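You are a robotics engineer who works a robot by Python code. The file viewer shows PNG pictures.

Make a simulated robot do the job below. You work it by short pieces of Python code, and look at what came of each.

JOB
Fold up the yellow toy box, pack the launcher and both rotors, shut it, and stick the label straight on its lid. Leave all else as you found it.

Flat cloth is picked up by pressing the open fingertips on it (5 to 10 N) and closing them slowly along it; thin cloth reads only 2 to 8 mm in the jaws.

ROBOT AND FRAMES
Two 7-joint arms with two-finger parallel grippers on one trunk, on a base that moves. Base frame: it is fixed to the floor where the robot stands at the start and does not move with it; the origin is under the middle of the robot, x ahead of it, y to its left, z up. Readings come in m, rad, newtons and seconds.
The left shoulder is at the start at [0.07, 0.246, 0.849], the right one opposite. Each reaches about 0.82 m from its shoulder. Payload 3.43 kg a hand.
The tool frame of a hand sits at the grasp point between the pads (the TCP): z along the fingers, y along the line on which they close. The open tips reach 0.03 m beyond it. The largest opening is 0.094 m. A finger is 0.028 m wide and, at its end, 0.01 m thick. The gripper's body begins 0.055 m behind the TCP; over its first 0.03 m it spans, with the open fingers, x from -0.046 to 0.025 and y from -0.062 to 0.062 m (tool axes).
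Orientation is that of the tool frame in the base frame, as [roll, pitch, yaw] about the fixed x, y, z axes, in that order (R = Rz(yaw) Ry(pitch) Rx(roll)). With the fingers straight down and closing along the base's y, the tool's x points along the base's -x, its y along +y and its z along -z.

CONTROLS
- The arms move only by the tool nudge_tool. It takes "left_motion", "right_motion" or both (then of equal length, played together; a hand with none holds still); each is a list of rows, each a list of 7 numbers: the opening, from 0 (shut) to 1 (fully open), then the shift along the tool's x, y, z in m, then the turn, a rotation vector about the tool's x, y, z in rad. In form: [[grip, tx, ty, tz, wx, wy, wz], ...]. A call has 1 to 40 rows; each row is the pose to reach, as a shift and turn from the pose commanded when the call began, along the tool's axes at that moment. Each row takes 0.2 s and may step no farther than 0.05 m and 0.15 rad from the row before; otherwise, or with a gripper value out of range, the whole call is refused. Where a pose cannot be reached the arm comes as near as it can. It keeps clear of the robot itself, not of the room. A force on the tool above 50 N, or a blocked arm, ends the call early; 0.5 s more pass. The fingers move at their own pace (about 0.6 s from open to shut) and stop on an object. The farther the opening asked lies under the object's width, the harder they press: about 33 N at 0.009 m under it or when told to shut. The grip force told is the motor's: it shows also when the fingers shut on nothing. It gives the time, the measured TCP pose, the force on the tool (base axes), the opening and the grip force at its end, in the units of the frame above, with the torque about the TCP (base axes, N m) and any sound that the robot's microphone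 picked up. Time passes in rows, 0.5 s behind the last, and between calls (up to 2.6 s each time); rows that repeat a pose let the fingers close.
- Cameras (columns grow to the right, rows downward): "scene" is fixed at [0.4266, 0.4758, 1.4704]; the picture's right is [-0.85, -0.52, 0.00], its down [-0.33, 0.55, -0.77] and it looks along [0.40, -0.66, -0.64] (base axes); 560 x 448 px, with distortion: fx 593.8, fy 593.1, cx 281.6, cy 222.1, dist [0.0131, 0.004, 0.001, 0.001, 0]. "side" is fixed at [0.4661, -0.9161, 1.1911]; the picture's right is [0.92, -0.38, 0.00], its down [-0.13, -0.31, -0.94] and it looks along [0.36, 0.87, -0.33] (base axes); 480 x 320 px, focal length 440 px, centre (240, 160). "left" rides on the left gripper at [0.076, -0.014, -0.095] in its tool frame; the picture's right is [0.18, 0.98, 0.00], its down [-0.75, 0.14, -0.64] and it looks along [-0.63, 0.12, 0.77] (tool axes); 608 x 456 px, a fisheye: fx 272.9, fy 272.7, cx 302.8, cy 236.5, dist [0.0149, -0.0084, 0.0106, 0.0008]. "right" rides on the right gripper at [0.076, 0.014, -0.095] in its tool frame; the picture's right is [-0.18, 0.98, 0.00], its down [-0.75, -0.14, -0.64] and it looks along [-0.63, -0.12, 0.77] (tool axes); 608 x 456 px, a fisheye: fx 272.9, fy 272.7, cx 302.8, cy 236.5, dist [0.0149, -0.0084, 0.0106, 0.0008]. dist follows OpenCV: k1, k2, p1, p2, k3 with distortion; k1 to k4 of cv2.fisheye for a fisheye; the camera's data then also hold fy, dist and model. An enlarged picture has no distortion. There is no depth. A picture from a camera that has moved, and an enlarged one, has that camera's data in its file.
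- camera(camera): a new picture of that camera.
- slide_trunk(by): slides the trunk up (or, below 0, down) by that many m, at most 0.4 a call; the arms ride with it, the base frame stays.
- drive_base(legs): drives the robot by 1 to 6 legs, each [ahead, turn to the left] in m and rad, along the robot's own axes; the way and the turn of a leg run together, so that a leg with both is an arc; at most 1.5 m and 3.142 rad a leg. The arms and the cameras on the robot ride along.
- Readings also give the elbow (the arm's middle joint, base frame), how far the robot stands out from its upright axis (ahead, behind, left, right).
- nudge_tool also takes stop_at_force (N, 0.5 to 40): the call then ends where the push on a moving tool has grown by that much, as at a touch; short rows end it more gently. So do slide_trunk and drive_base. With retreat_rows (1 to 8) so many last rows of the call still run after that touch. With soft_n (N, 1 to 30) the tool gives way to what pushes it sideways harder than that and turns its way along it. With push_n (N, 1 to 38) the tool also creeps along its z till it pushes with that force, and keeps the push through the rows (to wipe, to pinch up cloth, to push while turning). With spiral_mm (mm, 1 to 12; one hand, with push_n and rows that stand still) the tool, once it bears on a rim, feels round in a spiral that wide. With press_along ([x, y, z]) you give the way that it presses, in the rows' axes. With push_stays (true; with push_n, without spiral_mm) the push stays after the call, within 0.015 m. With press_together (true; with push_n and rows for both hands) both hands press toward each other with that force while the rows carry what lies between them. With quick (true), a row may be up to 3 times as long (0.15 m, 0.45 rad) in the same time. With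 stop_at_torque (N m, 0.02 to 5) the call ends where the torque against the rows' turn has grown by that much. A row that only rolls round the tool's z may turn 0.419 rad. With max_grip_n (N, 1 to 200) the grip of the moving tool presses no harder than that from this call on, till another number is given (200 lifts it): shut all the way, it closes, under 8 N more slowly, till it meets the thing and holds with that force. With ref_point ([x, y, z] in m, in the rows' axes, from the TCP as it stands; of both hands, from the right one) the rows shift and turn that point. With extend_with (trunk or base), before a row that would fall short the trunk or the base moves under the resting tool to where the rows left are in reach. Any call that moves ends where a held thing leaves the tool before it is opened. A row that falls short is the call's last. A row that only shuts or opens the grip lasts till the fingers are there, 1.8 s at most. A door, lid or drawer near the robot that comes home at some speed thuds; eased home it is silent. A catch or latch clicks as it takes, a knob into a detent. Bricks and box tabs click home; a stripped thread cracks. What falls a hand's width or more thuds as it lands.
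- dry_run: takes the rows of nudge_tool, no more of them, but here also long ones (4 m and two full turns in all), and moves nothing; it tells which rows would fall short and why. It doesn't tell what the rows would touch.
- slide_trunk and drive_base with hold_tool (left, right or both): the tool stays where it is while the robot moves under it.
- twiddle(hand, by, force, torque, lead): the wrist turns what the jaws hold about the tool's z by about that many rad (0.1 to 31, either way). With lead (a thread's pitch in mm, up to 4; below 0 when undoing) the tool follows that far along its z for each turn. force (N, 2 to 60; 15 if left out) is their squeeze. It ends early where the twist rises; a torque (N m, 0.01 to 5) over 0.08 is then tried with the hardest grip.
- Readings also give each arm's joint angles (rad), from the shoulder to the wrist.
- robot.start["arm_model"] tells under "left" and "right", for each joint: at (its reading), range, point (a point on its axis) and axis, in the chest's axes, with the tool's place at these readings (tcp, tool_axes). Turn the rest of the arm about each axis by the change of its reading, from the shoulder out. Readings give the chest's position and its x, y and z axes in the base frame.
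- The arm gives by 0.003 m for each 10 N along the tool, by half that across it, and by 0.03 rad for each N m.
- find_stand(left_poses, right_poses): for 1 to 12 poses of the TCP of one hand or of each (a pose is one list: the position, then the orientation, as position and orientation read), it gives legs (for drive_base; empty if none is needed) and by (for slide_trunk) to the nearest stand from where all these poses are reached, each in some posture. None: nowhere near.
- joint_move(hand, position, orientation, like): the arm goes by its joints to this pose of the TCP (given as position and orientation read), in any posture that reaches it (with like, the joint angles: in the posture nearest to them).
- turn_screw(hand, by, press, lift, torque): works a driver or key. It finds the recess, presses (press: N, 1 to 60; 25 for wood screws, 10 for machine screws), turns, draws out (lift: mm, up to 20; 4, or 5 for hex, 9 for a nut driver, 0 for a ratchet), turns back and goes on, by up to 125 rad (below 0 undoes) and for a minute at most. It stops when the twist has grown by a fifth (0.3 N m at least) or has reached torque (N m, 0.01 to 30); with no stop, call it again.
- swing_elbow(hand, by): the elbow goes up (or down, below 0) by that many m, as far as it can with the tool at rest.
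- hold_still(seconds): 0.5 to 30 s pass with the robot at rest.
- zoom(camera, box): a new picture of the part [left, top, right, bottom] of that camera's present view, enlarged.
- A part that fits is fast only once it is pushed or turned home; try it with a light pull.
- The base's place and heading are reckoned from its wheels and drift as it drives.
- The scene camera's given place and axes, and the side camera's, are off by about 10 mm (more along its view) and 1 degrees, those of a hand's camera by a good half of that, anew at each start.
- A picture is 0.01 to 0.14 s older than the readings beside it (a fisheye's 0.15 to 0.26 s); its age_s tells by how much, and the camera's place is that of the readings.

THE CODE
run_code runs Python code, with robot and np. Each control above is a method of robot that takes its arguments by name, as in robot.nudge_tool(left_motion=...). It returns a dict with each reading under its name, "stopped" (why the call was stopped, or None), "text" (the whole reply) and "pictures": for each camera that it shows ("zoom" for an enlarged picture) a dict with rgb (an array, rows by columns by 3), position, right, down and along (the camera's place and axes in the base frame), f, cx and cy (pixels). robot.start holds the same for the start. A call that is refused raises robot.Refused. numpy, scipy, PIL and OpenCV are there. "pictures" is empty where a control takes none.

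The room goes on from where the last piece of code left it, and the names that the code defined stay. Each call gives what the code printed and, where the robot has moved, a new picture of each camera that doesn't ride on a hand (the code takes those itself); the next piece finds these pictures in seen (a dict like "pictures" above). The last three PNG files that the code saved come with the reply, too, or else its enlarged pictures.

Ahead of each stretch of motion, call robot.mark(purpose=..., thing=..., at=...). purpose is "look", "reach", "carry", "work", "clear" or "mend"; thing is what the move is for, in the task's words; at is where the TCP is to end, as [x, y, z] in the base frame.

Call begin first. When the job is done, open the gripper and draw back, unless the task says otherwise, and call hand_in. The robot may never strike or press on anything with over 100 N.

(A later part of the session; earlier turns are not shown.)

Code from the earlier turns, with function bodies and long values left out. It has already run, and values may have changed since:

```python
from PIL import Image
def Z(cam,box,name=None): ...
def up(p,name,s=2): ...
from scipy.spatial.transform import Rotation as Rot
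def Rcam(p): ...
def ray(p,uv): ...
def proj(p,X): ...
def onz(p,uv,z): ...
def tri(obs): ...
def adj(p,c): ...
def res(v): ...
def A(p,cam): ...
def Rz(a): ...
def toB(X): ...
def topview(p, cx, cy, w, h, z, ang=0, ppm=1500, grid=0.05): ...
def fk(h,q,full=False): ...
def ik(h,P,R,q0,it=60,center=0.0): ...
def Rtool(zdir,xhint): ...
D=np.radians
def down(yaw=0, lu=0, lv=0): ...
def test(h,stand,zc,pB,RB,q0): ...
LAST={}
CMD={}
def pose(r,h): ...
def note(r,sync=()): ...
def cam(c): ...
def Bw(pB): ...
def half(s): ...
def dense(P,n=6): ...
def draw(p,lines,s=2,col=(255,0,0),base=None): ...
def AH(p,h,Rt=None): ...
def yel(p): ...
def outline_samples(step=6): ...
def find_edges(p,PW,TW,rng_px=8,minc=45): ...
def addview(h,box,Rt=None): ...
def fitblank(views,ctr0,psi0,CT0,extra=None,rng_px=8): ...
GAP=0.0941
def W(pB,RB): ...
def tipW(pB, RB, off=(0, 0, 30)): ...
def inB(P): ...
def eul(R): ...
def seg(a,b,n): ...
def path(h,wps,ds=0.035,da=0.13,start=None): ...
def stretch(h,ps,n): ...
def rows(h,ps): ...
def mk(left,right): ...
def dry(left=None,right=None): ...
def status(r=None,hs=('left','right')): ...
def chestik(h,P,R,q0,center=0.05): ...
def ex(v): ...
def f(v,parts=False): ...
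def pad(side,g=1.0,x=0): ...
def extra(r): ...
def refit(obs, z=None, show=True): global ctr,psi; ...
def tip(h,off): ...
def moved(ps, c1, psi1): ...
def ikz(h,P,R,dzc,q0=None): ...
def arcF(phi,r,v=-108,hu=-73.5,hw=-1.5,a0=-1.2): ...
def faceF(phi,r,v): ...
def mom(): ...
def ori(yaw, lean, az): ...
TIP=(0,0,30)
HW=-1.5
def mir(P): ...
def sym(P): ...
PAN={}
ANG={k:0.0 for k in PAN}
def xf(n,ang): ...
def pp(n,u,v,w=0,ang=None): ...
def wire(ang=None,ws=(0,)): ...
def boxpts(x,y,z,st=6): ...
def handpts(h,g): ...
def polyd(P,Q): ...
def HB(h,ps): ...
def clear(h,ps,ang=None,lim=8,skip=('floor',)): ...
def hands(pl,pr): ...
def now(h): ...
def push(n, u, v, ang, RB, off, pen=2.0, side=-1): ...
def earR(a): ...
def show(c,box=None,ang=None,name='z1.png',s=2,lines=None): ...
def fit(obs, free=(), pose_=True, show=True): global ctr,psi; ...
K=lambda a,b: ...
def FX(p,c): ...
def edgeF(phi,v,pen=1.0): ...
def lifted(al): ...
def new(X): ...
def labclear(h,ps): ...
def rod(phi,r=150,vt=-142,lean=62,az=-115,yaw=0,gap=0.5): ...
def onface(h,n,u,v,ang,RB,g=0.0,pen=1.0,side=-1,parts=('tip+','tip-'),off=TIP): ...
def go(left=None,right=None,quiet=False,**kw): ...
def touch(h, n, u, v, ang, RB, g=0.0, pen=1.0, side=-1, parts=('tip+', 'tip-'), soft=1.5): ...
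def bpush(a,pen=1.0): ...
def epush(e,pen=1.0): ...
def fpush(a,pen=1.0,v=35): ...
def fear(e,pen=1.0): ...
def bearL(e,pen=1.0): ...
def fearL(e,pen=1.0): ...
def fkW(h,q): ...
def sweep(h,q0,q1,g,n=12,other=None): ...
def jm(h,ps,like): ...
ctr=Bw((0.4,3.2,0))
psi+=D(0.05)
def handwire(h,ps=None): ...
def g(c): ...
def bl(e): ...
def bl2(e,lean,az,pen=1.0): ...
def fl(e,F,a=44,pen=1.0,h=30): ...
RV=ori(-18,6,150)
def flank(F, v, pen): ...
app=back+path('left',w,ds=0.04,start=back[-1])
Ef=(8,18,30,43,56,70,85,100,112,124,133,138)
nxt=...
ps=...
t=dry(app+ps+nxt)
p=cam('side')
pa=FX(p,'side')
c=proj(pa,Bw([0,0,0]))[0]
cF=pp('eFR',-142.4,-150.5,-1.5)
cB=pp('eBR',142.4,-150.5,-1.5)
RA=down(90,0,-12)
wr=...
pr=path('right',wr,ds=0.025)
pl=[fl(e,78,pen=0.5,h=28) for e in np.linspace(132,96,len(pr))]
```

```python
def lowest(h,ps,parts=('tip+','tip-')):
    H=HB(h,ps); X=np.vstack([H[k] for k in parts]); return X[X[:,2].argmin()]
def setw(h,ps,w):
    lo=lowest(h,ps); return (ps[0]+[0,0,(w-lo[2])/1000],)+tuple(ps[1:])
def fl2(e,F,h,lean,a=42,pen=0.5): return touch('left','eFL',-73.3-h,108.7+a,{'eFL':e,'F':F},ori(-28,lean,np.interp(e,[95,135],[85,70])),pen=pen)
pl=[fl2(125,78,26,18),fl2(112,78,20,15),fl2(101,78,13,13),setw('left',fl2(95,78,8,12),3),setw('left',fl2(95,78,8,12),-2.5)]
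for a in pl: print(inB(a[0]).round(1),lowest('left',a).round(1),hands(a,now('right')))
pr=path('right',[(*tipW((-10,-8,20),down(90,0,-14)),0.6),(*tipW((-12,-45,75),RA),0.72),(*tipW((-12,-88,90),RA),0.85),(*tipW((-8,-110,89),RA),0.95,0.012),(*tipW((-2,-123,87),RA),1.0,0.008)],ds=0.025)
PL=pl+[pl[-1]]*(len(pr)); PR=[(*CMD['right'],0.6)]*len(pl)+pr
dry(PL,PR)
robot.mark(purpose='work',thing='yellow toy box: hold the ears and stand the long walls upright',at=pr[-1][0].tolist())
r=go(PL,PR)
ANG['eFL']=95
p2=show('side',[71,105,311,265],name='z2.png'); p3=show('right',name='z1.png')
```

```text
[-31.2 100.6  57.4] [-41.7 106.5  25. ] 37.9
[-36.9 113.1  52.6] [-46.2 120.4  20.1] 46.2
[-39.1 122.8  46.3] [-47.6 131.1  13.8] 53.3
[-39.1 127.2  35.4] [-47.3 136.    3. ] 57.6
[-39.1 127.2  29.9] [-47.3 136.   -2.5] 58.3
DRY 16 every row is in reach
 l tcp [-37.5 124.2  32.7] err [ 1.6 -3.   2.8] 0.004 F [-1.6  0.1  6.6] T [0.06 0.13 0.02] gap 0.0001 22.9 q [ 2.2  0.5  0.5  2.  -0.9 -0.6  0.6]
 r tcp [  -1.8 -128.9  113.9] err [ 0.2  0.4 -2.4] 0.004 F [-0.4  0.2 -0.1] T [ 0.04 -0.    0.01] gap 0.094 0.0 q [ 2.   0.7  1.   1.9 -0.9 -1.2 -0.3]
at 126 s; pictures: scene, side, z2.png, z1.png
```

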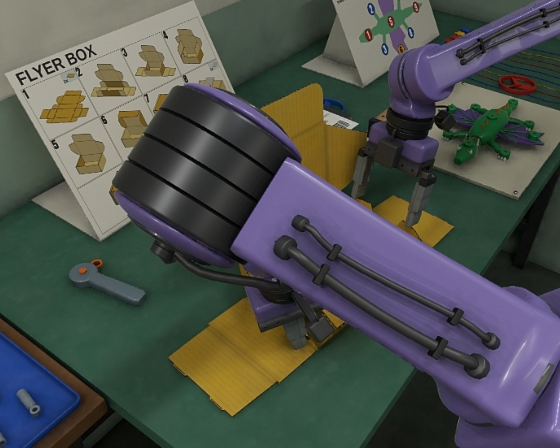

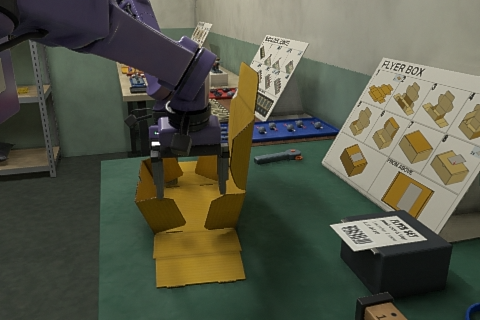

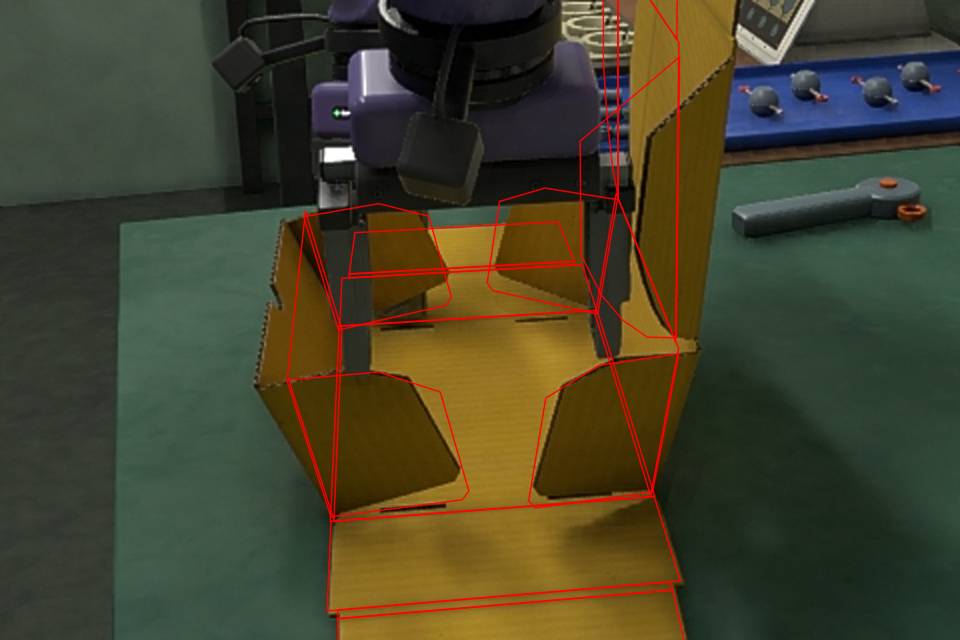

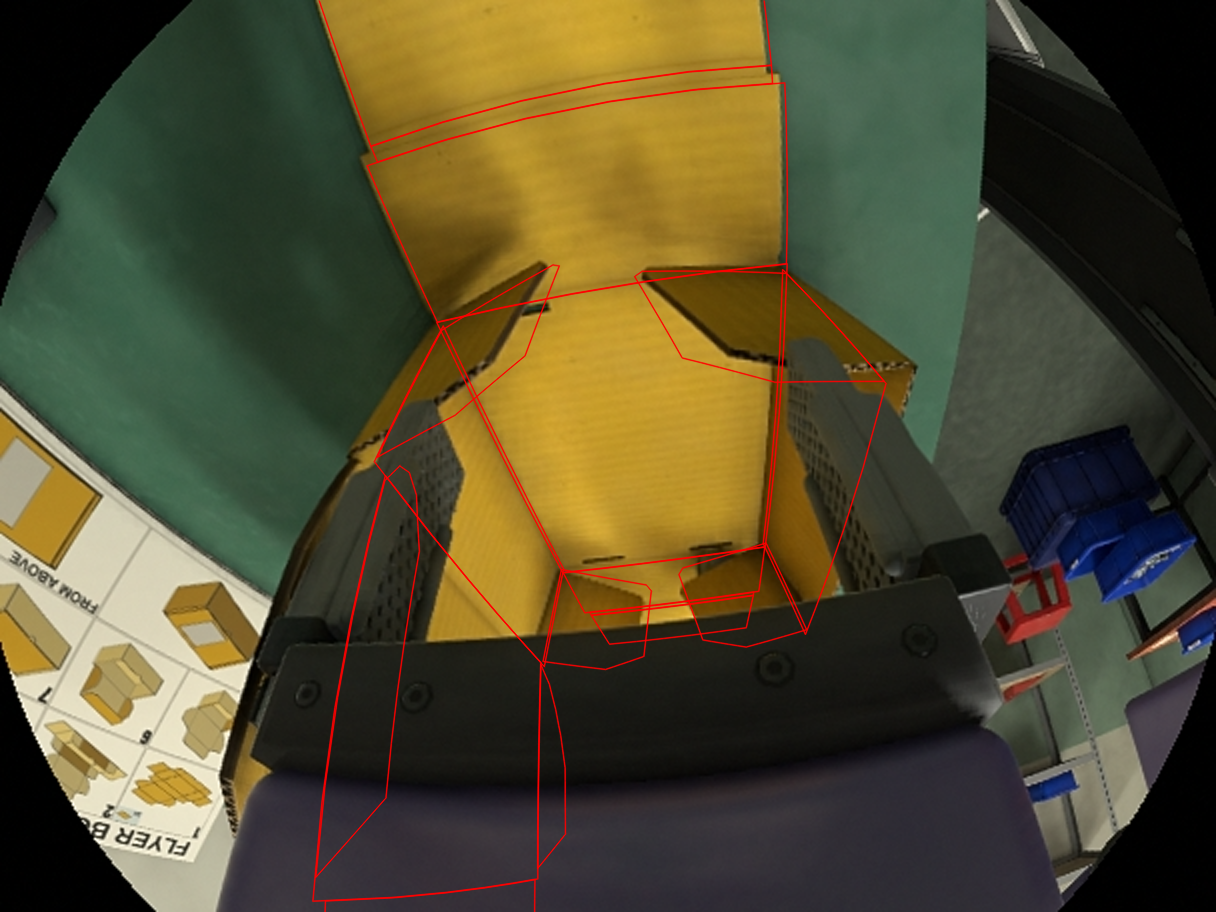

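```python
obs=[(p2,'F',(-146.8,-108.7,-1.5),(256,386)),(p2,'eFR',(-129,-175,-1.5),(409,377)),(p2,'eFR',(-79,-175,-1.5),(459,472)),(p2,'B',(147.6,-108.7,-1.5),(698,347)),(p2,'eBR',(129,-175,-1.5),(563,386)),(p2,'eBR',(79,-175,-1.5),(534,487)),
(p3,'F',(-146.8,-108.7,-1.5),(914,367)),(p3,'eFR',(-129,-175,-1.5),(729,352)),(p3,'eFR',(-79,-175,-1.5),(644,275)),(p3,'eBR',(129,-175,-1.5),(494,360)),(p3,'eBR',(79,-175,-1.5),(544,266))]
fit(obs,['F','B','eFR','eBR'],pose_=False)
ANG['wR']=20; ANG['lid']=5
Image.fromarray(draw(p2,wire())).save('z2.png'); Image.fromarray(draw(p3,wire())).save('z1.png')
for n,s in(('eFR',-1),('eBR',1)):
    print(n,[pp(n,s*u,v,-1.5).round(1) for u,v in((144.5,-108.7),(142.4,-150.5),(129,-175))])
print([tip('right',(x,y,30)).round(1) for y in(52,-52) for x in(-14,14)])
```

```text
shift [ 0. -0.  0.] turn 0.0 {'F': 68.7, 'B': 74.2, 'eFR': 71.3, 'eBR': 64.6} res(mm) [ 1.   0.1  0.3  3.4 -1.1  3.  -0.   2.2  1.2  2.4  1.3  2.9  1.2  2.7  0.6  2.1  3.   1.4 -0.3  1.5  1.9  1.1]
eFR [array([ -99.2, -108.7,   64.8]), array([ -61.5, -122.1,   77.3]), array([ -35. , -130. ,   73.2])]
eBR [array([  92.7, -108.7,   67. ]), array([  55.8, -126.6,   75.3]), array([  30.8, -137.1,   68.4])]
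[array([ -53.7, -109.1,   87.3]), array([ -53.7, -136.5,   81.5]), array([  50.3, -109. ,   87.5]), array([  50.3, -136.4,   81.8])]
at 126 s; pictures: z2.png, z1.png
```

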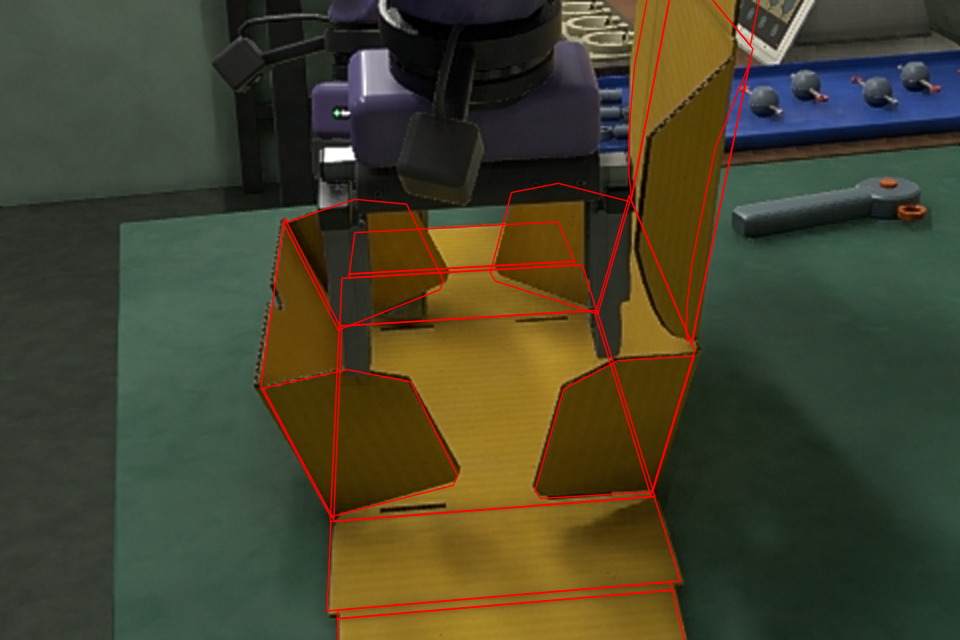

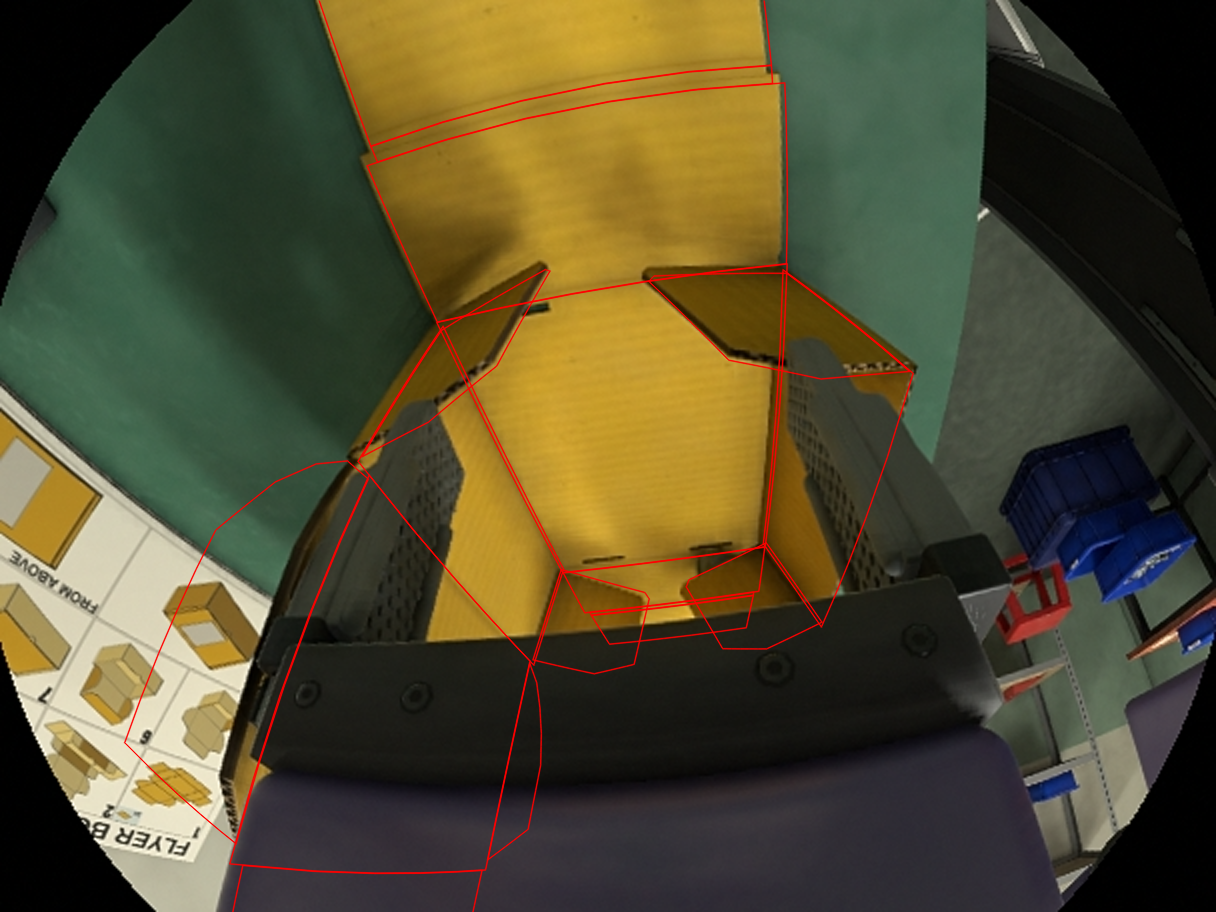

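```python
def hA(f,b,v=-124,lv=-12):
    d=np.array(b,float)-np.array(f,float); g=(np.linalg.norm(d)-10)/(GAP*1000); lu=-np.degrees(np.arctan2(d[1],d[0]))
    R=Rot.from_rotvec([0,D(lu),0]).as_matrix()@down(90,0,lv); m=(np.array(f)+np.array(b))/2
    return (*tipW((m[0],v,m[1]),R),float(min(1,g)))
t=[hA((-58,84),(46,86)),hA((-61,80.5),(43,84)),hA((-61,77.5),(43,81))]
for a in t:
    print([ (inB(a[0]+a[1]@np.array([0,y,30])/1000)).round(1) for y in(52,-52)],a[2])
robot.mark(purpose='work',thing='yellow toy box: stand the long walls upright by their right ears',at=hA((-33,61),(35,61))[0].tolist())
r=go(None,t)
print([tip('right',(0,y,30)).round(1) for y in(52,-52)])
p2=show('side',[111,135,271,241],name='z2.png',lines=[])
```

```text
[array([ -58., -124.,   84.]), array([  46., -124.,   86.])] 0.9991416470942268
[array([ -61. , -124. ,   80.5]), array([  43., -124.,   84.])] 0.9995629921846843
[array([ -61. , -124. ,   77.5]), array([  43., -124.,   81.])] 0.9995629921846843
 l tcp [-37.5 124.2  32.8] err [ 1.6 -3.   2.9] 0.004 F [-1.  -0.5  7.2] T [0.02 0.08 0.02] gap 0.0001 23.2 q [ 2.2  0.5  0.5  2.  -0.9 -0.6  0.6]
 r tcp [  -9.6 -131.5  108.5] err [ 0.4 -1.2 -0.1] 0.003 F [ 0.8 -1.7  5.5] T [0.02 0.27 0.02] gap 0.0936 0.0 q [ 2.   0.7  1.   1.9 -1.  -1.2 -0.2]
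[array([ -60.7, -125.3,   77.6]), array([  43.3, -125.2,   80.8])]
at 127 s; pictures: scene, side, z2.png
```

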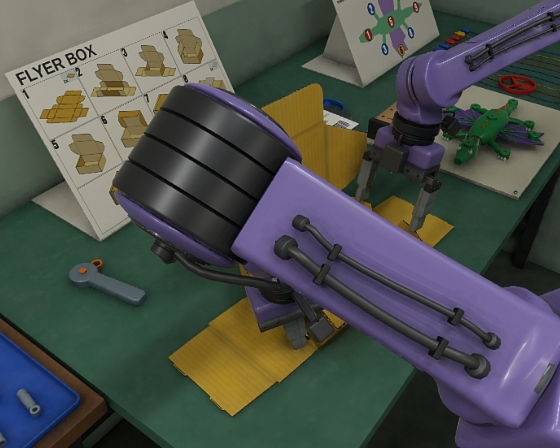

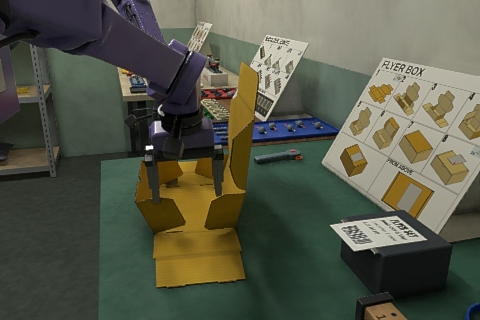

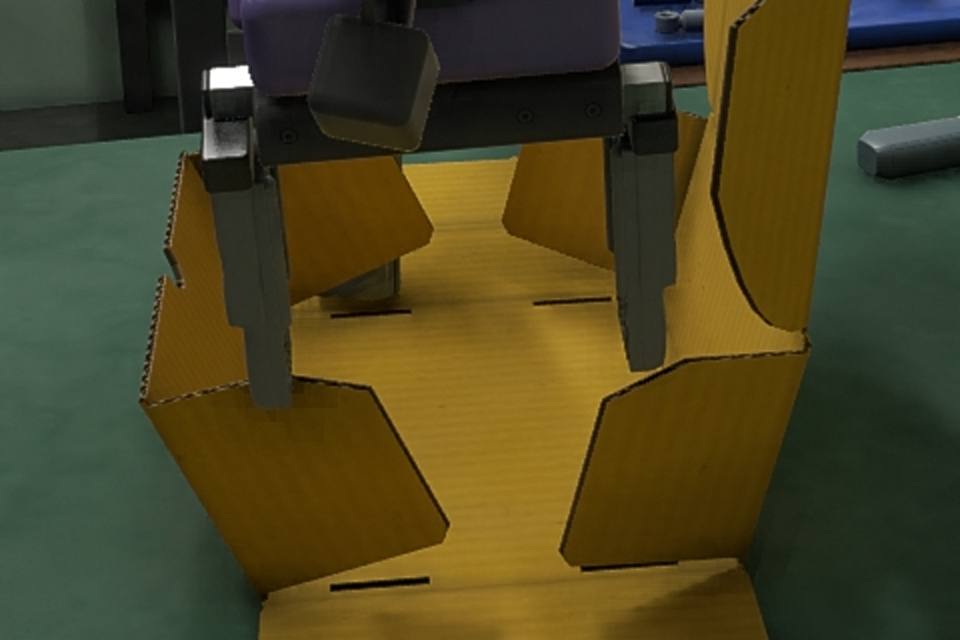

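```python
t=[hA((-54,76),(50,80)),hA((-47.5,74),(56.5,78.5)),hA((-47,73.3),(57,75.2)),hA((-44,72.2),(52,73.8)),hA((-41,70.8),(47,72.2)),hA((-38,69),(42.5,70)),hA((-35.5,67),(38.5,67.5)),hA((-33,64.5),(35,64.5)),hA((-33,62),(35,62)),hA((-33,62),(35,62))]
gs=[1.0]+[a[2] for a in t[:-1]]; gs=[1.0 if g>0.99 else g for g in gs]
t=[(a[0],a[1],g) for a,g in zip(t,gs)]; print(np.round(gs,3))
r=go(None,t)
print([tip('right',(0,y,30)).round(1) for y in(34,-34)])
ANG.update(F=90,B=90)
p2=show('side',[111,135,271,241],name='z2.png'); p3=show('right',name='z1.png'); p4=show('left',name='z3.png')
```

```text
[1.    1.    1.    1.    0.914 0.829 0.749 0.68  0.616 0.616]
 l tcp [-37.6 124.3  32.8] err [ 1.5 -2.9  2.9] 0.006 F [ 0.9 -0.2  6.2] T [ 0.    0.03 -0.02] gap 0.0001 23.0 q [ 2.2  0.5  0.5  2.  -0.9 -0.6  0.6]
 r tcp [   1.6 -129.2   99.4] err [0.6 1.  8.1] 0.013 F [ 1.6 -0.4 19.2] T [ 0.1  -0.01 -0.04] gap 0.0571 0.1 q [ 1.9  0.7  1.   1.9 -1.  -1.2 -0.3]
[array([ -32. , -122.8,   69.7]), array([  36. , -122.9,   70.5])]
at 129 s; pictures: scene, side, z2.png, z1.png, z3.png
```

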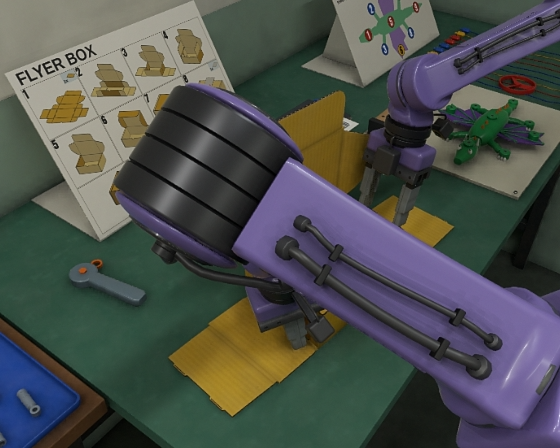

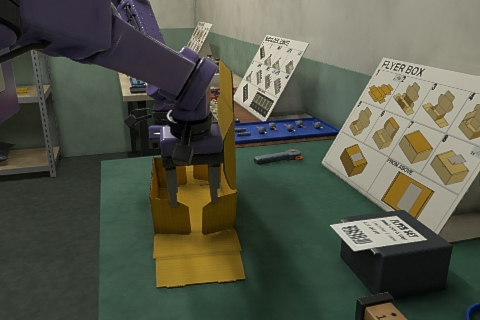

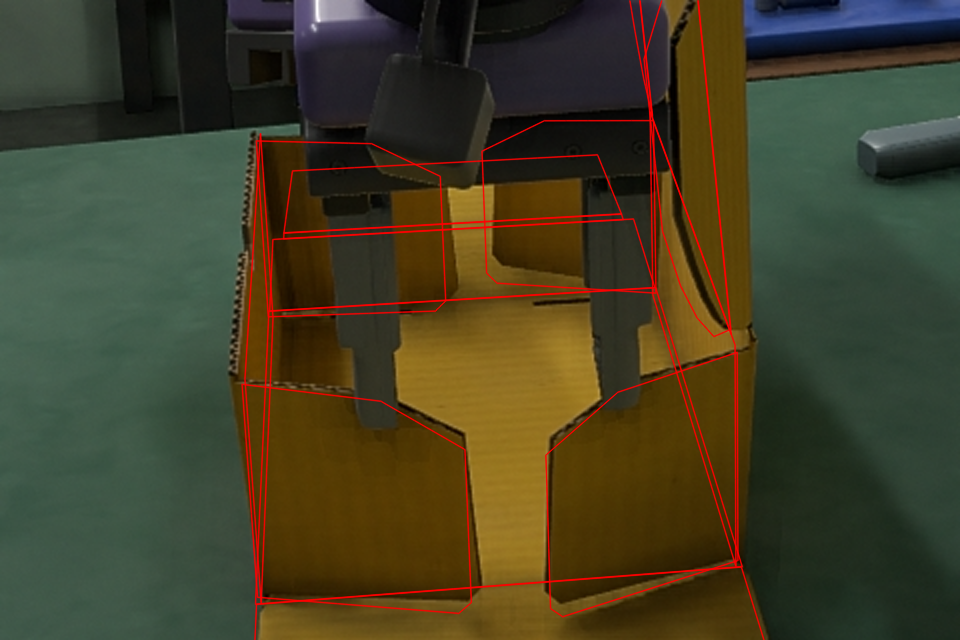

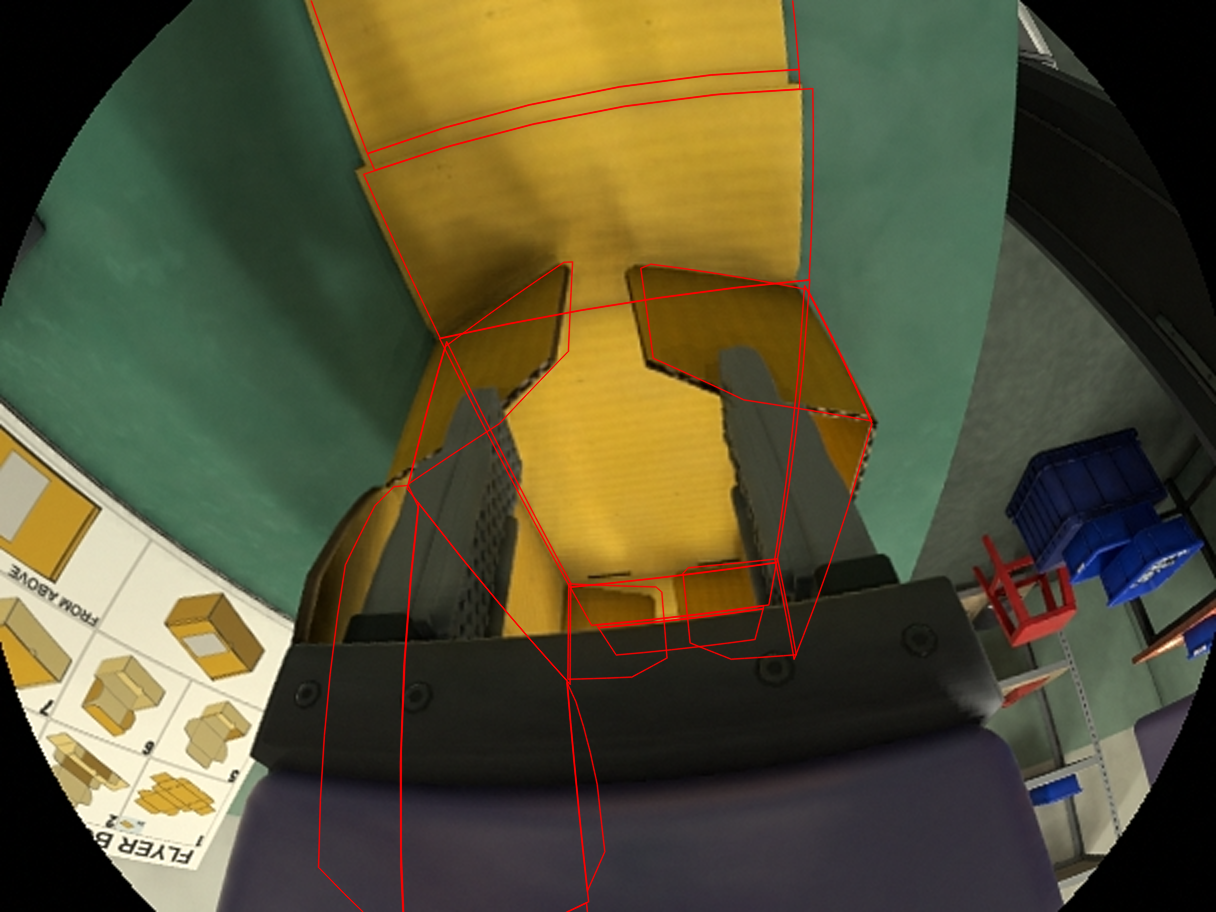

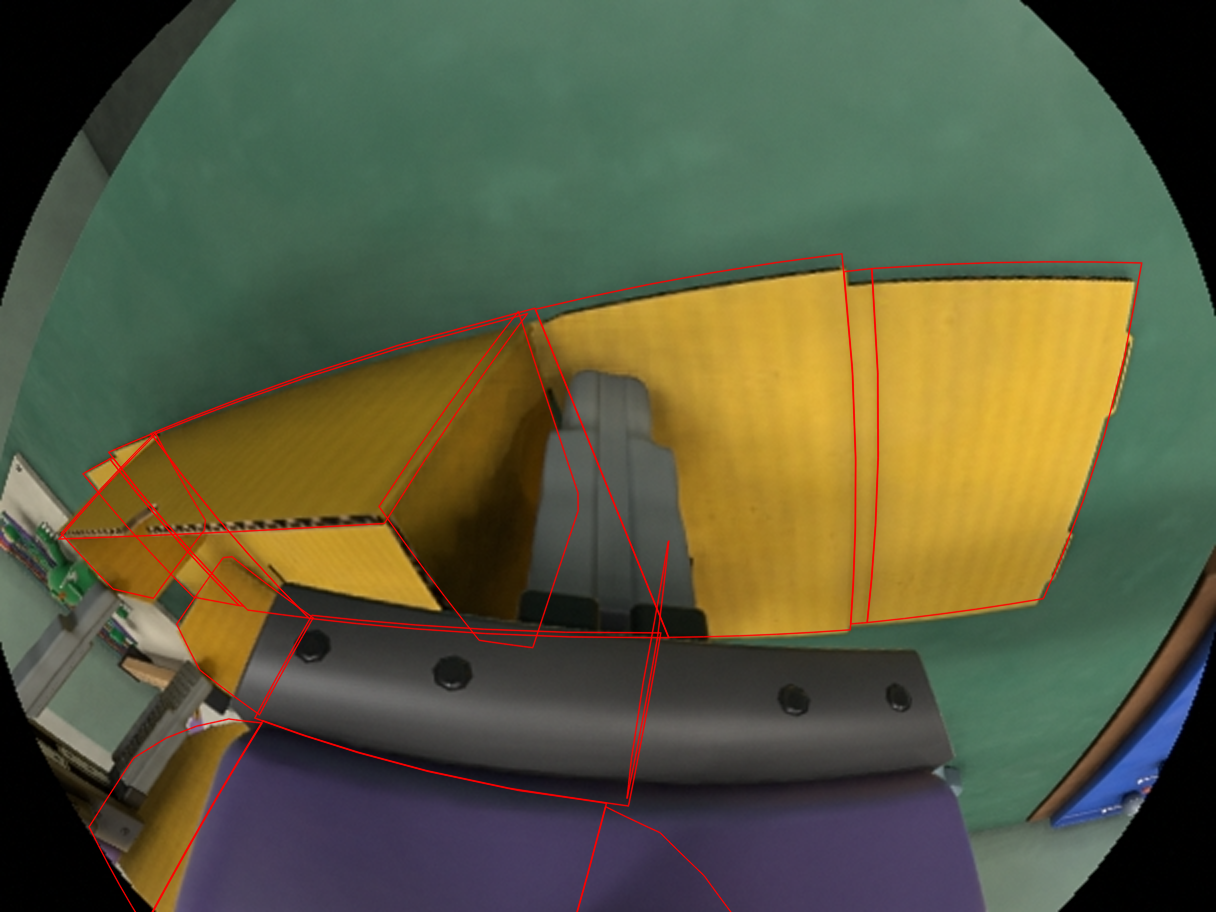

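```python
ANG.update(B=88.5,lid=2,wR=20,eFL=93)
p2=show('side',[130,50,310,230],name='z2.png'); p1=show('scene',[220,70,420,230],name='z1.png')
```

```text
at 129 s; pictures: z2.png, z1.png
```

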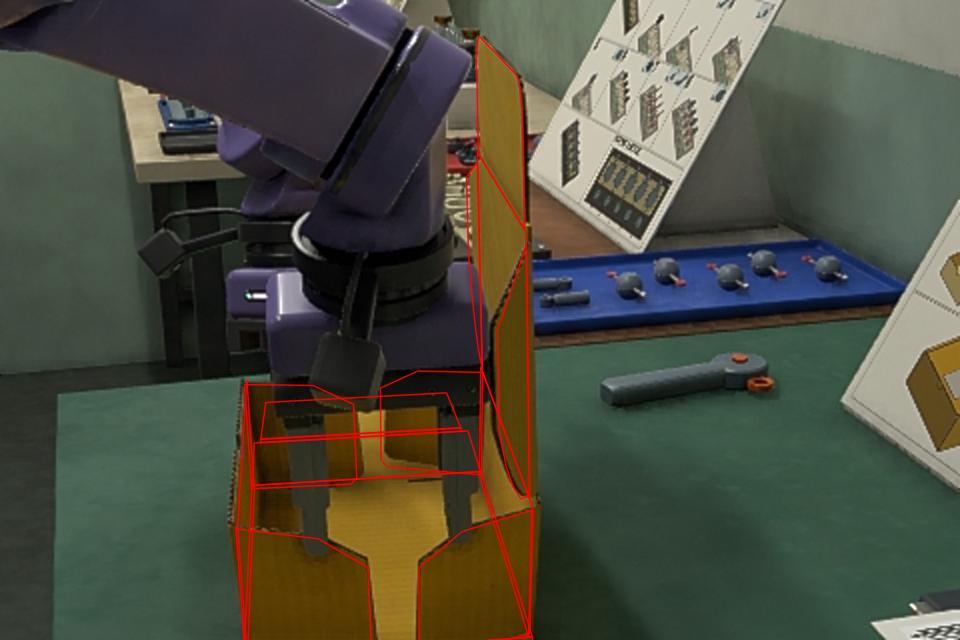

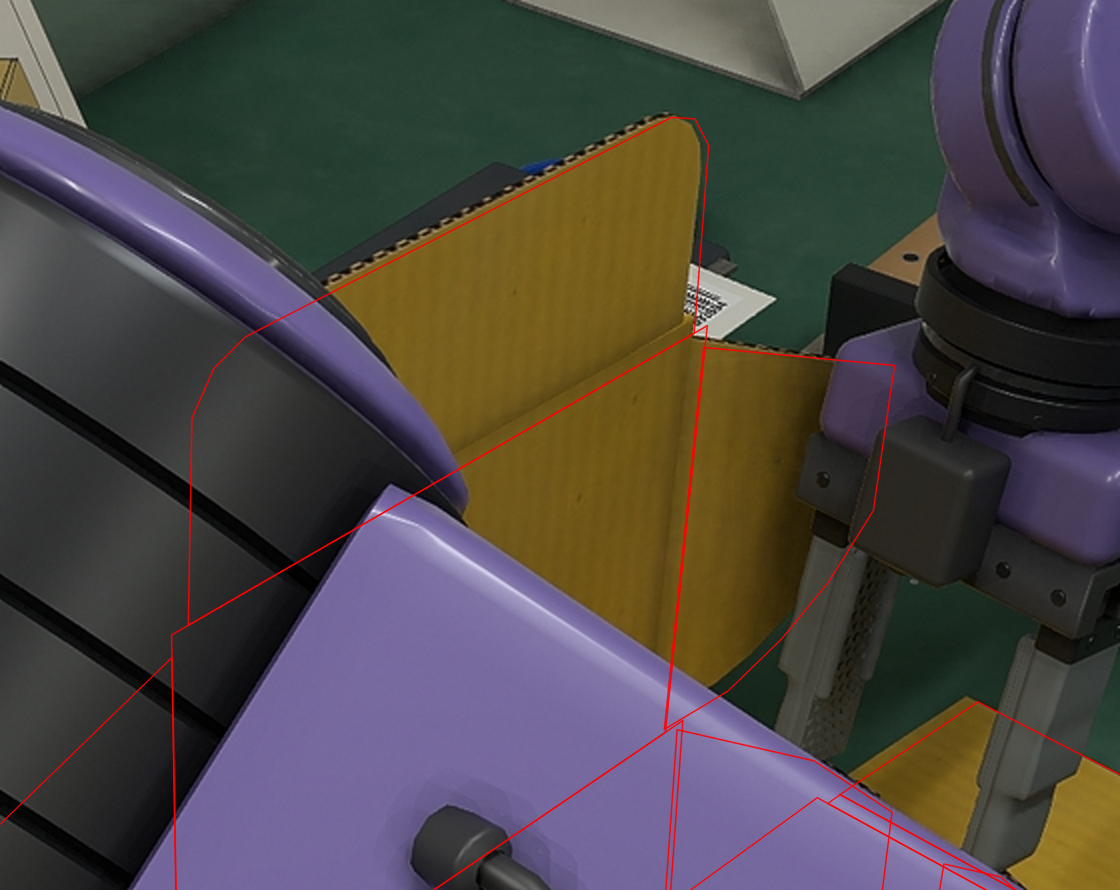

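```python
ANG.update(B=90,F=90,lid=1)
RE=ori(0,12,135)
def bl(e,a=50,h=22,pen=0): return touch('left','eBL',73.3+h,108.7+a,{'eBL':e},RE,pen=pen)
w=[(*tipW((-38,128,14),ori(-24,12,95)),0),(*tipW((-15,146,22),ori(-12,12,115)),0),(*tipW((12,150,24),RE),0),bl(70,pen=-4)+(0.015,),bl(82)+(0.008,),bl(90)+(0.006,),bl(92.5)+(0.006,),bl(92.5)]
pl=path('left',w,ds=0.025)
for a in pl: print(inB(a[0]).round(0),lowest('left',a).round(0),clear('left',a,lim=6),hands(a,now('right')))
pr=[hA((-31.5,60.5),(33.5,60.5))[:2]+(0.616,),hA((-30.5,58.5),(32.5,58.5)),hA((-30.5,58.5),(32.5,58.5))]
pr=pr+[pr[-1]]*(len(pl)-len(pr)); print([round(p[2],3) for p in pr])
dry(pl,pr)
```

```text
[-39. 134.  43.] [-47. 142.  11.] {'tip-:eFL': 5.6, 'fin-:eFL': 4.5} 193.1
[-28. 143.  47.] [-37. 150.  15.] {} 200.0
[-18. 152.  51.] [-26. 158.  19.] {} 208.2
[ -5. 153.  52.] [-14. 159.  20.] {'fin-:eBL': 5.9} 209.9
[  8. 154.  53.] [ -2. 160.  20.] {} 212.0
[ 22. 150.  52.] [ 12. 156.  19.] {'fin-:eBL': 4.8} 208.3
[ 35. 146.  50.] [ 26. 152.  17.] {'fin-:eBL': 3.2, 'block:wL': 0.0} 204.7
[ 33. 142.  50.] [ 23. 147.  17.] {'tip-:eBL': 1.5, 'fin-:eBL': 0.0, 'block:wL': 2.1} 200.2
[ 30. 137.  50.] [ 20. 142.  17.] {'tip+:eBL': 5.8, 'tip-:eBL': 0.0, 'fin-:eBL': 0.0, 'block:wL': 4.9} 195.7
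[ 27. 133.  49.] [ 17. 138.  17.] {'tip+:eBL': 0.6, 'fin+:eBL': 1.8, 'tip-:eBL': 0.0, 'fin-:eBL': 0.0} 191.1
[ 23. 129.  49.] [ 14. 134.  16.] {'tip+:eBL': 0.0, 'fin+:eBL': 0.0, 'tip-:eBL': 0.0, 'fin-:eBL': 0.0} 187.3
[ 20. 125.  49.] [ 10. 130.  16.] {'tip+:eBL': 0.0, 'fin+:eBL': 0.0, 'tip-:eBL': 0.0, 'fin-:eBL': 0.0} 183.4
[ 17. 123.  48.] [  8. 128.  15.] {'tip+:eBL': 0.0, 'fin+:eBL': 0.0, 'tip-:eBL': 0.0, 'fin-:eBL': 0.0} 181.5
[ 17. 123.  48.] [  8. 128.  15.] {'tip+:eBL': 0.0, 'fin+:eBL': 0.0, 'tip-:eBL': 0.0, 'fin-:eBL': 0.0} 181.5
[0.616, 0.563, 0.563, 0.563, 0.563, 0.563, 0.563, 0.563, 0.563, 0.563, 0.563, 0.563, 0.563, 0.563]
DRY 14 every row is in reach
at 129 s; pictures: scene, side
```

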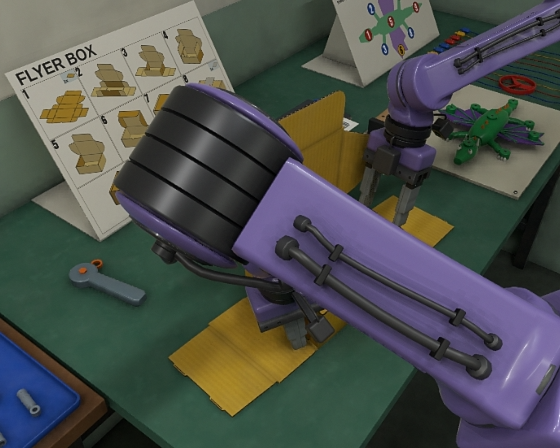

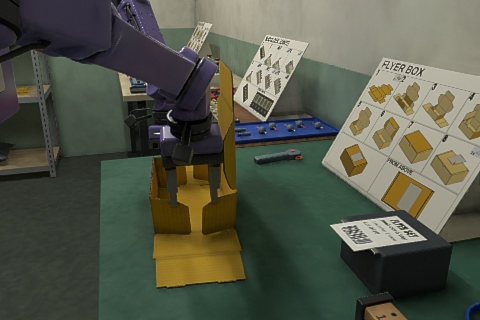

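```python
RE=ori(0,14,110); RL=down(0,0,3); PO=pad(1)
w=[(*tipW((-38,128,14),ori(-24,12,95)),0),(*tipW((-15,144,22),ori(-12,13,105)),0),(*tipW((13,146,23),RE),0),(*tipW((14,130,22),RE),0,0.008),(*tipW((12,117.5,22),RE),0,0.005),(*tipW((12,117.5,22),RE),0),
   (*tipW((8,140,26),RE),0),(*tipW((3,185,28),ori(0,8,100)),0.4),(*tipW((0,274,16),RL,PO),1.0),(*tipW((0,272,4),RL,PO),1.0,0.007),(*tipW((0,271.5,-2),RL,PO),1.0,0.004)]
pl=path('left',w,ds=0.025)
for a in pl: print(inB(a[0]).round(0),round(a[2],2),lowest('left',a).round(0),clear('left',a,{'eBL':91},lim=5))
pr=pr[:3]+[pr[2]]*(len(pl)-3)
dry(pl,pr)
robot.mark(purpose='work',thing='yellow toy box: rear left ear in',at=pl[9][0].tolist())
r=go(pl,pr)
ANG['eBL']=91
print(tip('left',PO),[tip('right',(0,y,30)).round(1) for y in(32,-32)])
p4=show('left',name='z3.png'); p2=show('side',[111,135,271,241],name='z2.png',lines=[]); p1=show('scene',[150,270,350,430],name='z1.png')
```

```text
[-39. 134.  43.] 0.0 [-47. 142.  11.] {'fin-:eFL': 4.5}
[-28. 142.  47.] 0.0 [-37. 149.  15.] {}
[-17. 151.  51.] 0.0 [-27. 156.  19.] {}
[ -3. 152.  52.] 0.0 [-14. 156.  19.] {}
[ 11. 153.  52.] 0.0 [ -1. 156.  20.] {}
[ 11. 147.  52.] 0.0 [ -1. 150.  19.] {}
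[ 11. 142.  51.] 0.0 [ -0. 145.  19.] {}
[ 12. 137.  51.] 0.0 [  0. 140.  19.] {}
[ 11. 133.  51.] 0.0 [ -1. 135.  19.] {}
[ 10. 128.  51.] 0.0 [ -1. 131.  19.] {'tip-:eBL': 2.7, 'fin-:eBL': 2.8}
[ 10. 124.  51.] 0.0 [ -2. 127.  19.] {'tip-:eFL': 5.0, 'fin-:eFL': 1.0, 'tip-:eBL': 0.0, 'fin-:eBL': 0.0}
[ 10. 124.  51.] 0.0 [ -2. 127.  19.] {'tip-:eFL': 5.0, 'fin-:eFL': 1.0, 'tip-:eBL': 0.0, 'fin-:eBL': 0.0}
[  6. 147.  55.] 0.0 [ -6. 150.  23.] {}
[  4. 168.  56.] 0.2 [ -8. 182.  23.] {}
[  2. 189.  58.] 0.4 [-11. 214.  24.] {}
[  1. 209.  53.] 0.7 [-12. 249.  19.] {}
[ -0. 229.  48.] 1.0 [ 14. 284.  15.] {}
[ -0. 228.  42.] 1.0 [ 14. 283.   9.] {}
[  0. 227.  36.] 1.0 [ 14. 282.   3.] {}
[  0. 226.  33.] 1.0 [ 14. 282.   0.] {'tip+:table': 3.5}
[  0. 226.  30.] 1.0 [ 14. 281.  -3.] {'tip-:oL': 2.9, 'tip+:table': 0.5}
DRY 21 every row is in reach
 l tcp [  0.6 224.9  32.4] err [ 0.6 -1.2  2. ] 0.003 F [-0.5  0.4  4.7] T [0.25 0.05 0.01] gap 0.094 0.0 q [ 2.2  0.5  0.3  1.9 -0.7 -0.7  0.9]
 r tcp [   0.2 -129.7   96.9] err [-0.8  0.6  9.1] 0.018 F [-2.4 -1.9 19.4] T [ 0.01 -0.21 -0.09] gap 0.0522 0.1 q [ 1.9  0.7  1.   1.9 -1.  -1.2 -0.3]
[  0.5147 270.4093   0.1045] [array([ -31.3, -123.4,   67. ]), array([  32.7, -123.5,   68.1])]
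at 134 s; pictures: scene, side, z3.png, z2.png, z1.png
```

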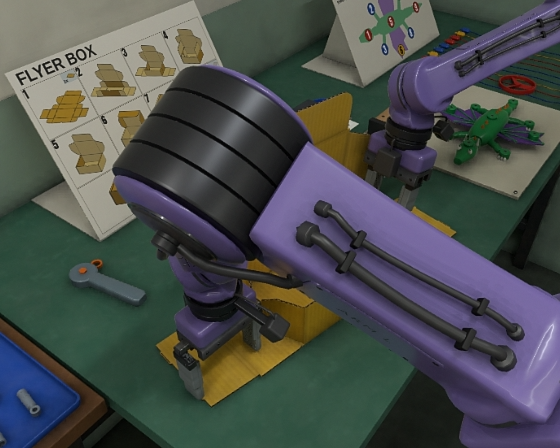

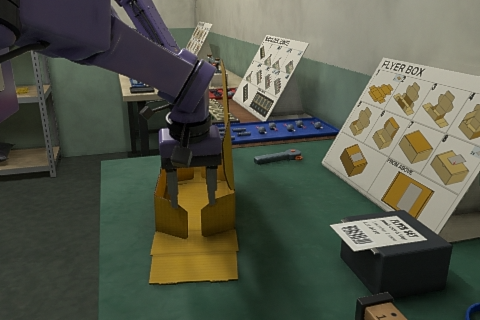

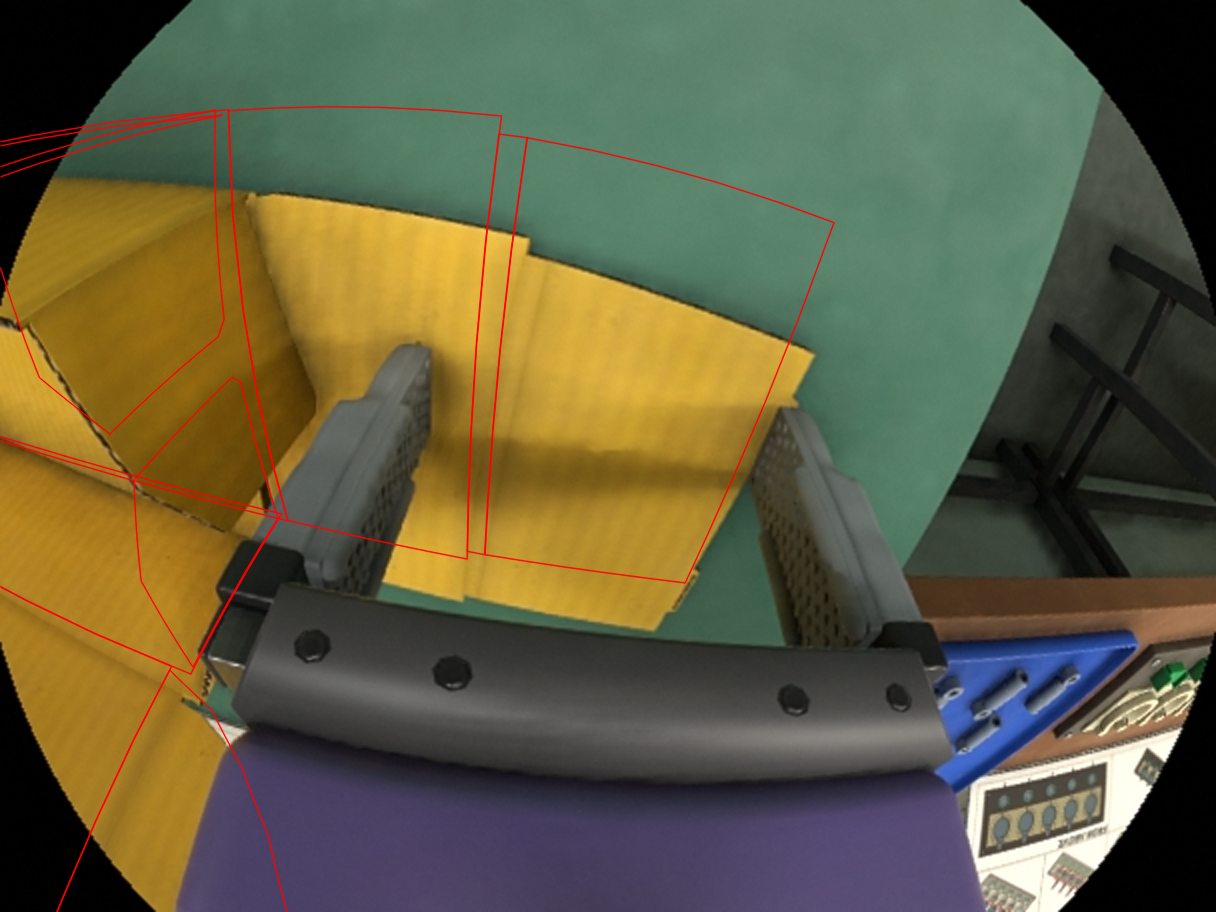

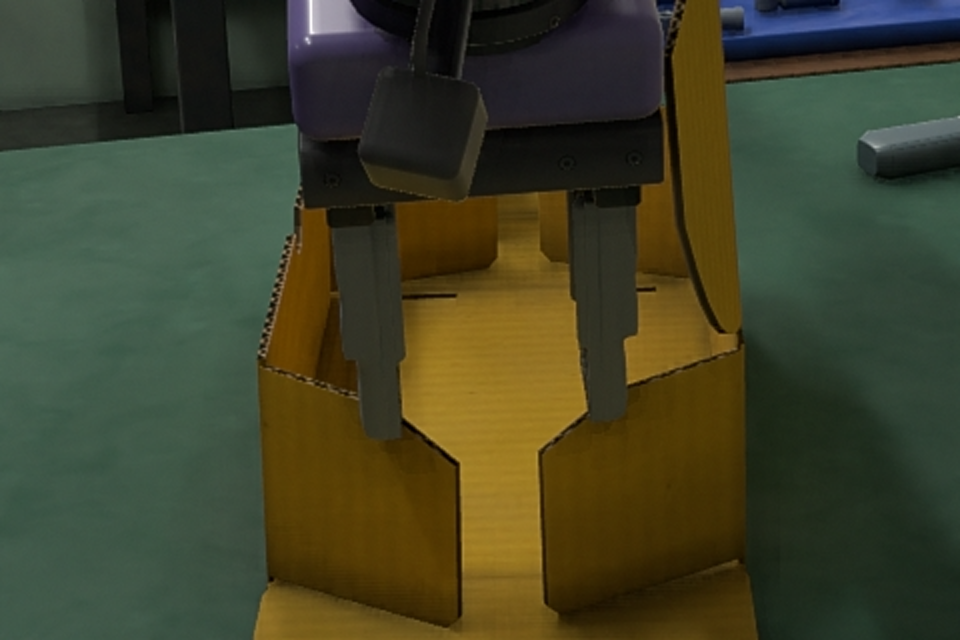

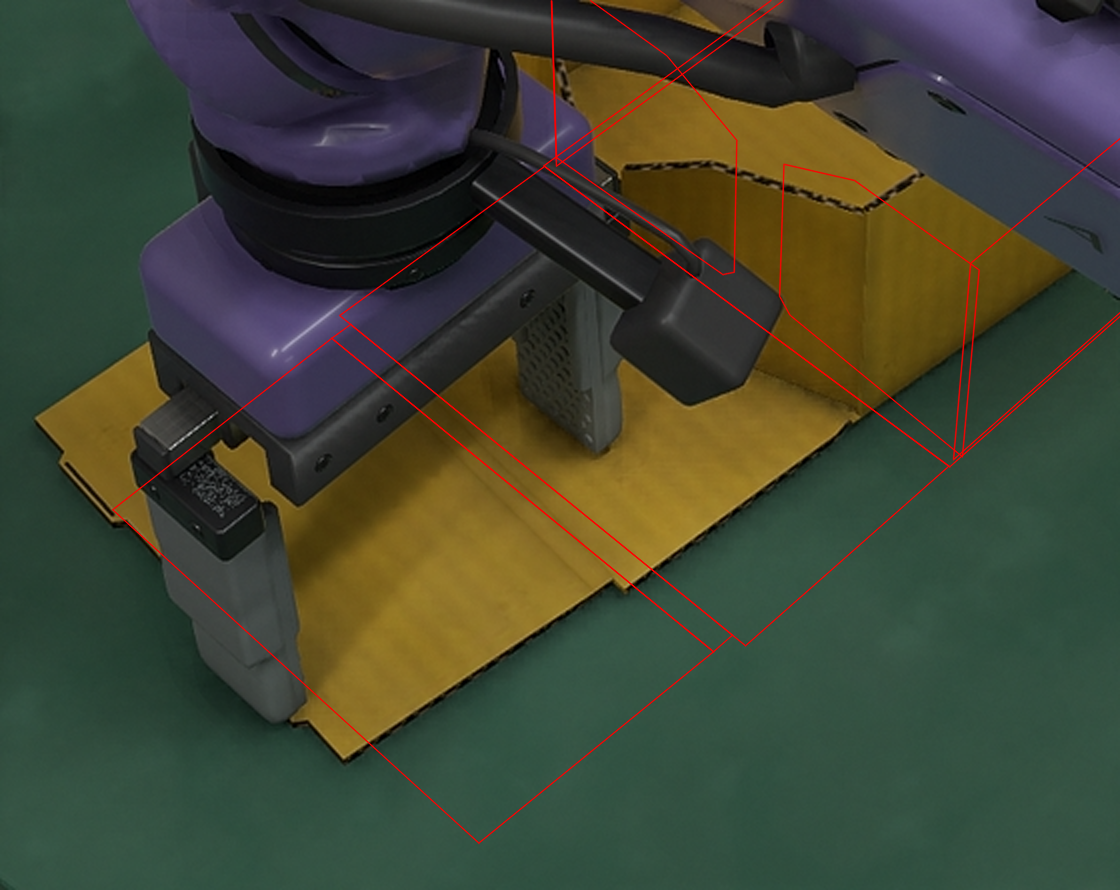

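```python
K=lambda u,v,w=0:(u,v,w)
obs=[(p4,'oL',K(-73,186),(528,239)),(p4,'iL',K(-66,265.9),(814,354)),(p4,'iL',K(66,265.9),(655,629)),(p4,'oL',K(73,186),(463,600)),(p4,'floor',K(-73.3,112),(252,194)),
(p1,'iL',K(-66,265.9),(345,760)),(p1,'iL',K(66,265.9),(36,417)),(p1,'oL',K(-73,186),(627,589))]
ps=Z('side',[120,215,280,305]); pS=FX(ps,'side'); up(ps,'z1.png',2)
c0,ps0=ctr.copy(),psi
fit(obs[:5]); print(np.degrees(psi))
obs2=[(p2,'F',K(-146.8,-108.7,-1.5),(261,362)),(p2,'eFR',K(-129,-175,-1.5),(459,463)),(p2,'eFR',K(-79,-175,-1.5),(461,617)),(p2,'B',K(147.6,-108.7,-1.5),(743,343)),(p2,'eBR',K(129,-175,-1.5),(541,452)),(p2,'eBR',K(79,-175,-1.5),(545,603)),
(p2,'eFL',K(-79,175,-1.5),(497,257)),(p2,'eBL',K(79,175,-1.5),(541,252)),(p4,'eFL',K(-79,175,-1.5),(316,412)),(p4,'eFL',K(-129,175,-1.5),(232,528)),(p4,'F',K(-146.8,108.7,-1.5),(20,324))]
fit(obs2,['F','B','eFR','eBR','eFL','eBL'],pose_=False)
Image.fromarray(draw(p4,wire())).save('z3.png'); Image.fromarray(draw(p2,wire())).save('z2.png'); Image.fromarray(draw(pS,wire())).save('z1.png')
status(); print(tip('left',PO),[tip('right',(0,y,30)).round(1) for y in(32,-32)])
```

```text
shift [14.1  3.9  0. ] turn -4.39 {} res(mm) [-2.5 -0.3  0.6 -0.4  0.5  2.  -0.7  1.2  2.7 -0.6]
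-17.724256301230312
shift [0. 0. 0.] turn -0.0 {'F': 91.2, 'B': 92.7, 'eFR': 59.9, 'eBR': 72.0, 'eFL': 69.2, 'eBL': 67.0} res(mm) [ 2.   0.7  0.8  1.1  1.1  1.2  1.5  1.  -0.3 -0.9  2.7 -0.9 -0.9  3.2  4.7  4.8  0.1 -3.5  0.1 -3.4  4.7 -5.6]
 l tcp [-30.3 219.4  32.4] err [ 0.7 -1.1  2. ] 0.003 F [-0.5  0.4  4.7] T [0.24 0.07 0.01] gap 0.094 0.0 q [ 2.2  0.5  0.3  1.9 -0.7 -0.7  0.9]
 r tcp [  -3.6 -134.2   96.9] err [-0.9  0.5  9.1] 0.018 F [-2.3 -2.1 19.4] T [ 0.03 -0.21 -0.09] gap 0.0522 0.1 q [ 1.9  0.7  1.   1.9 -1.  -1.2 -0.3]
[-33.9254 264.7336   0.1045] [array([ -35.5, -130.3,   67. ]), array([  28.3, -125.6,   68.1])]
at 134 s; pictures: z3.png, z2.png, z1.png
```

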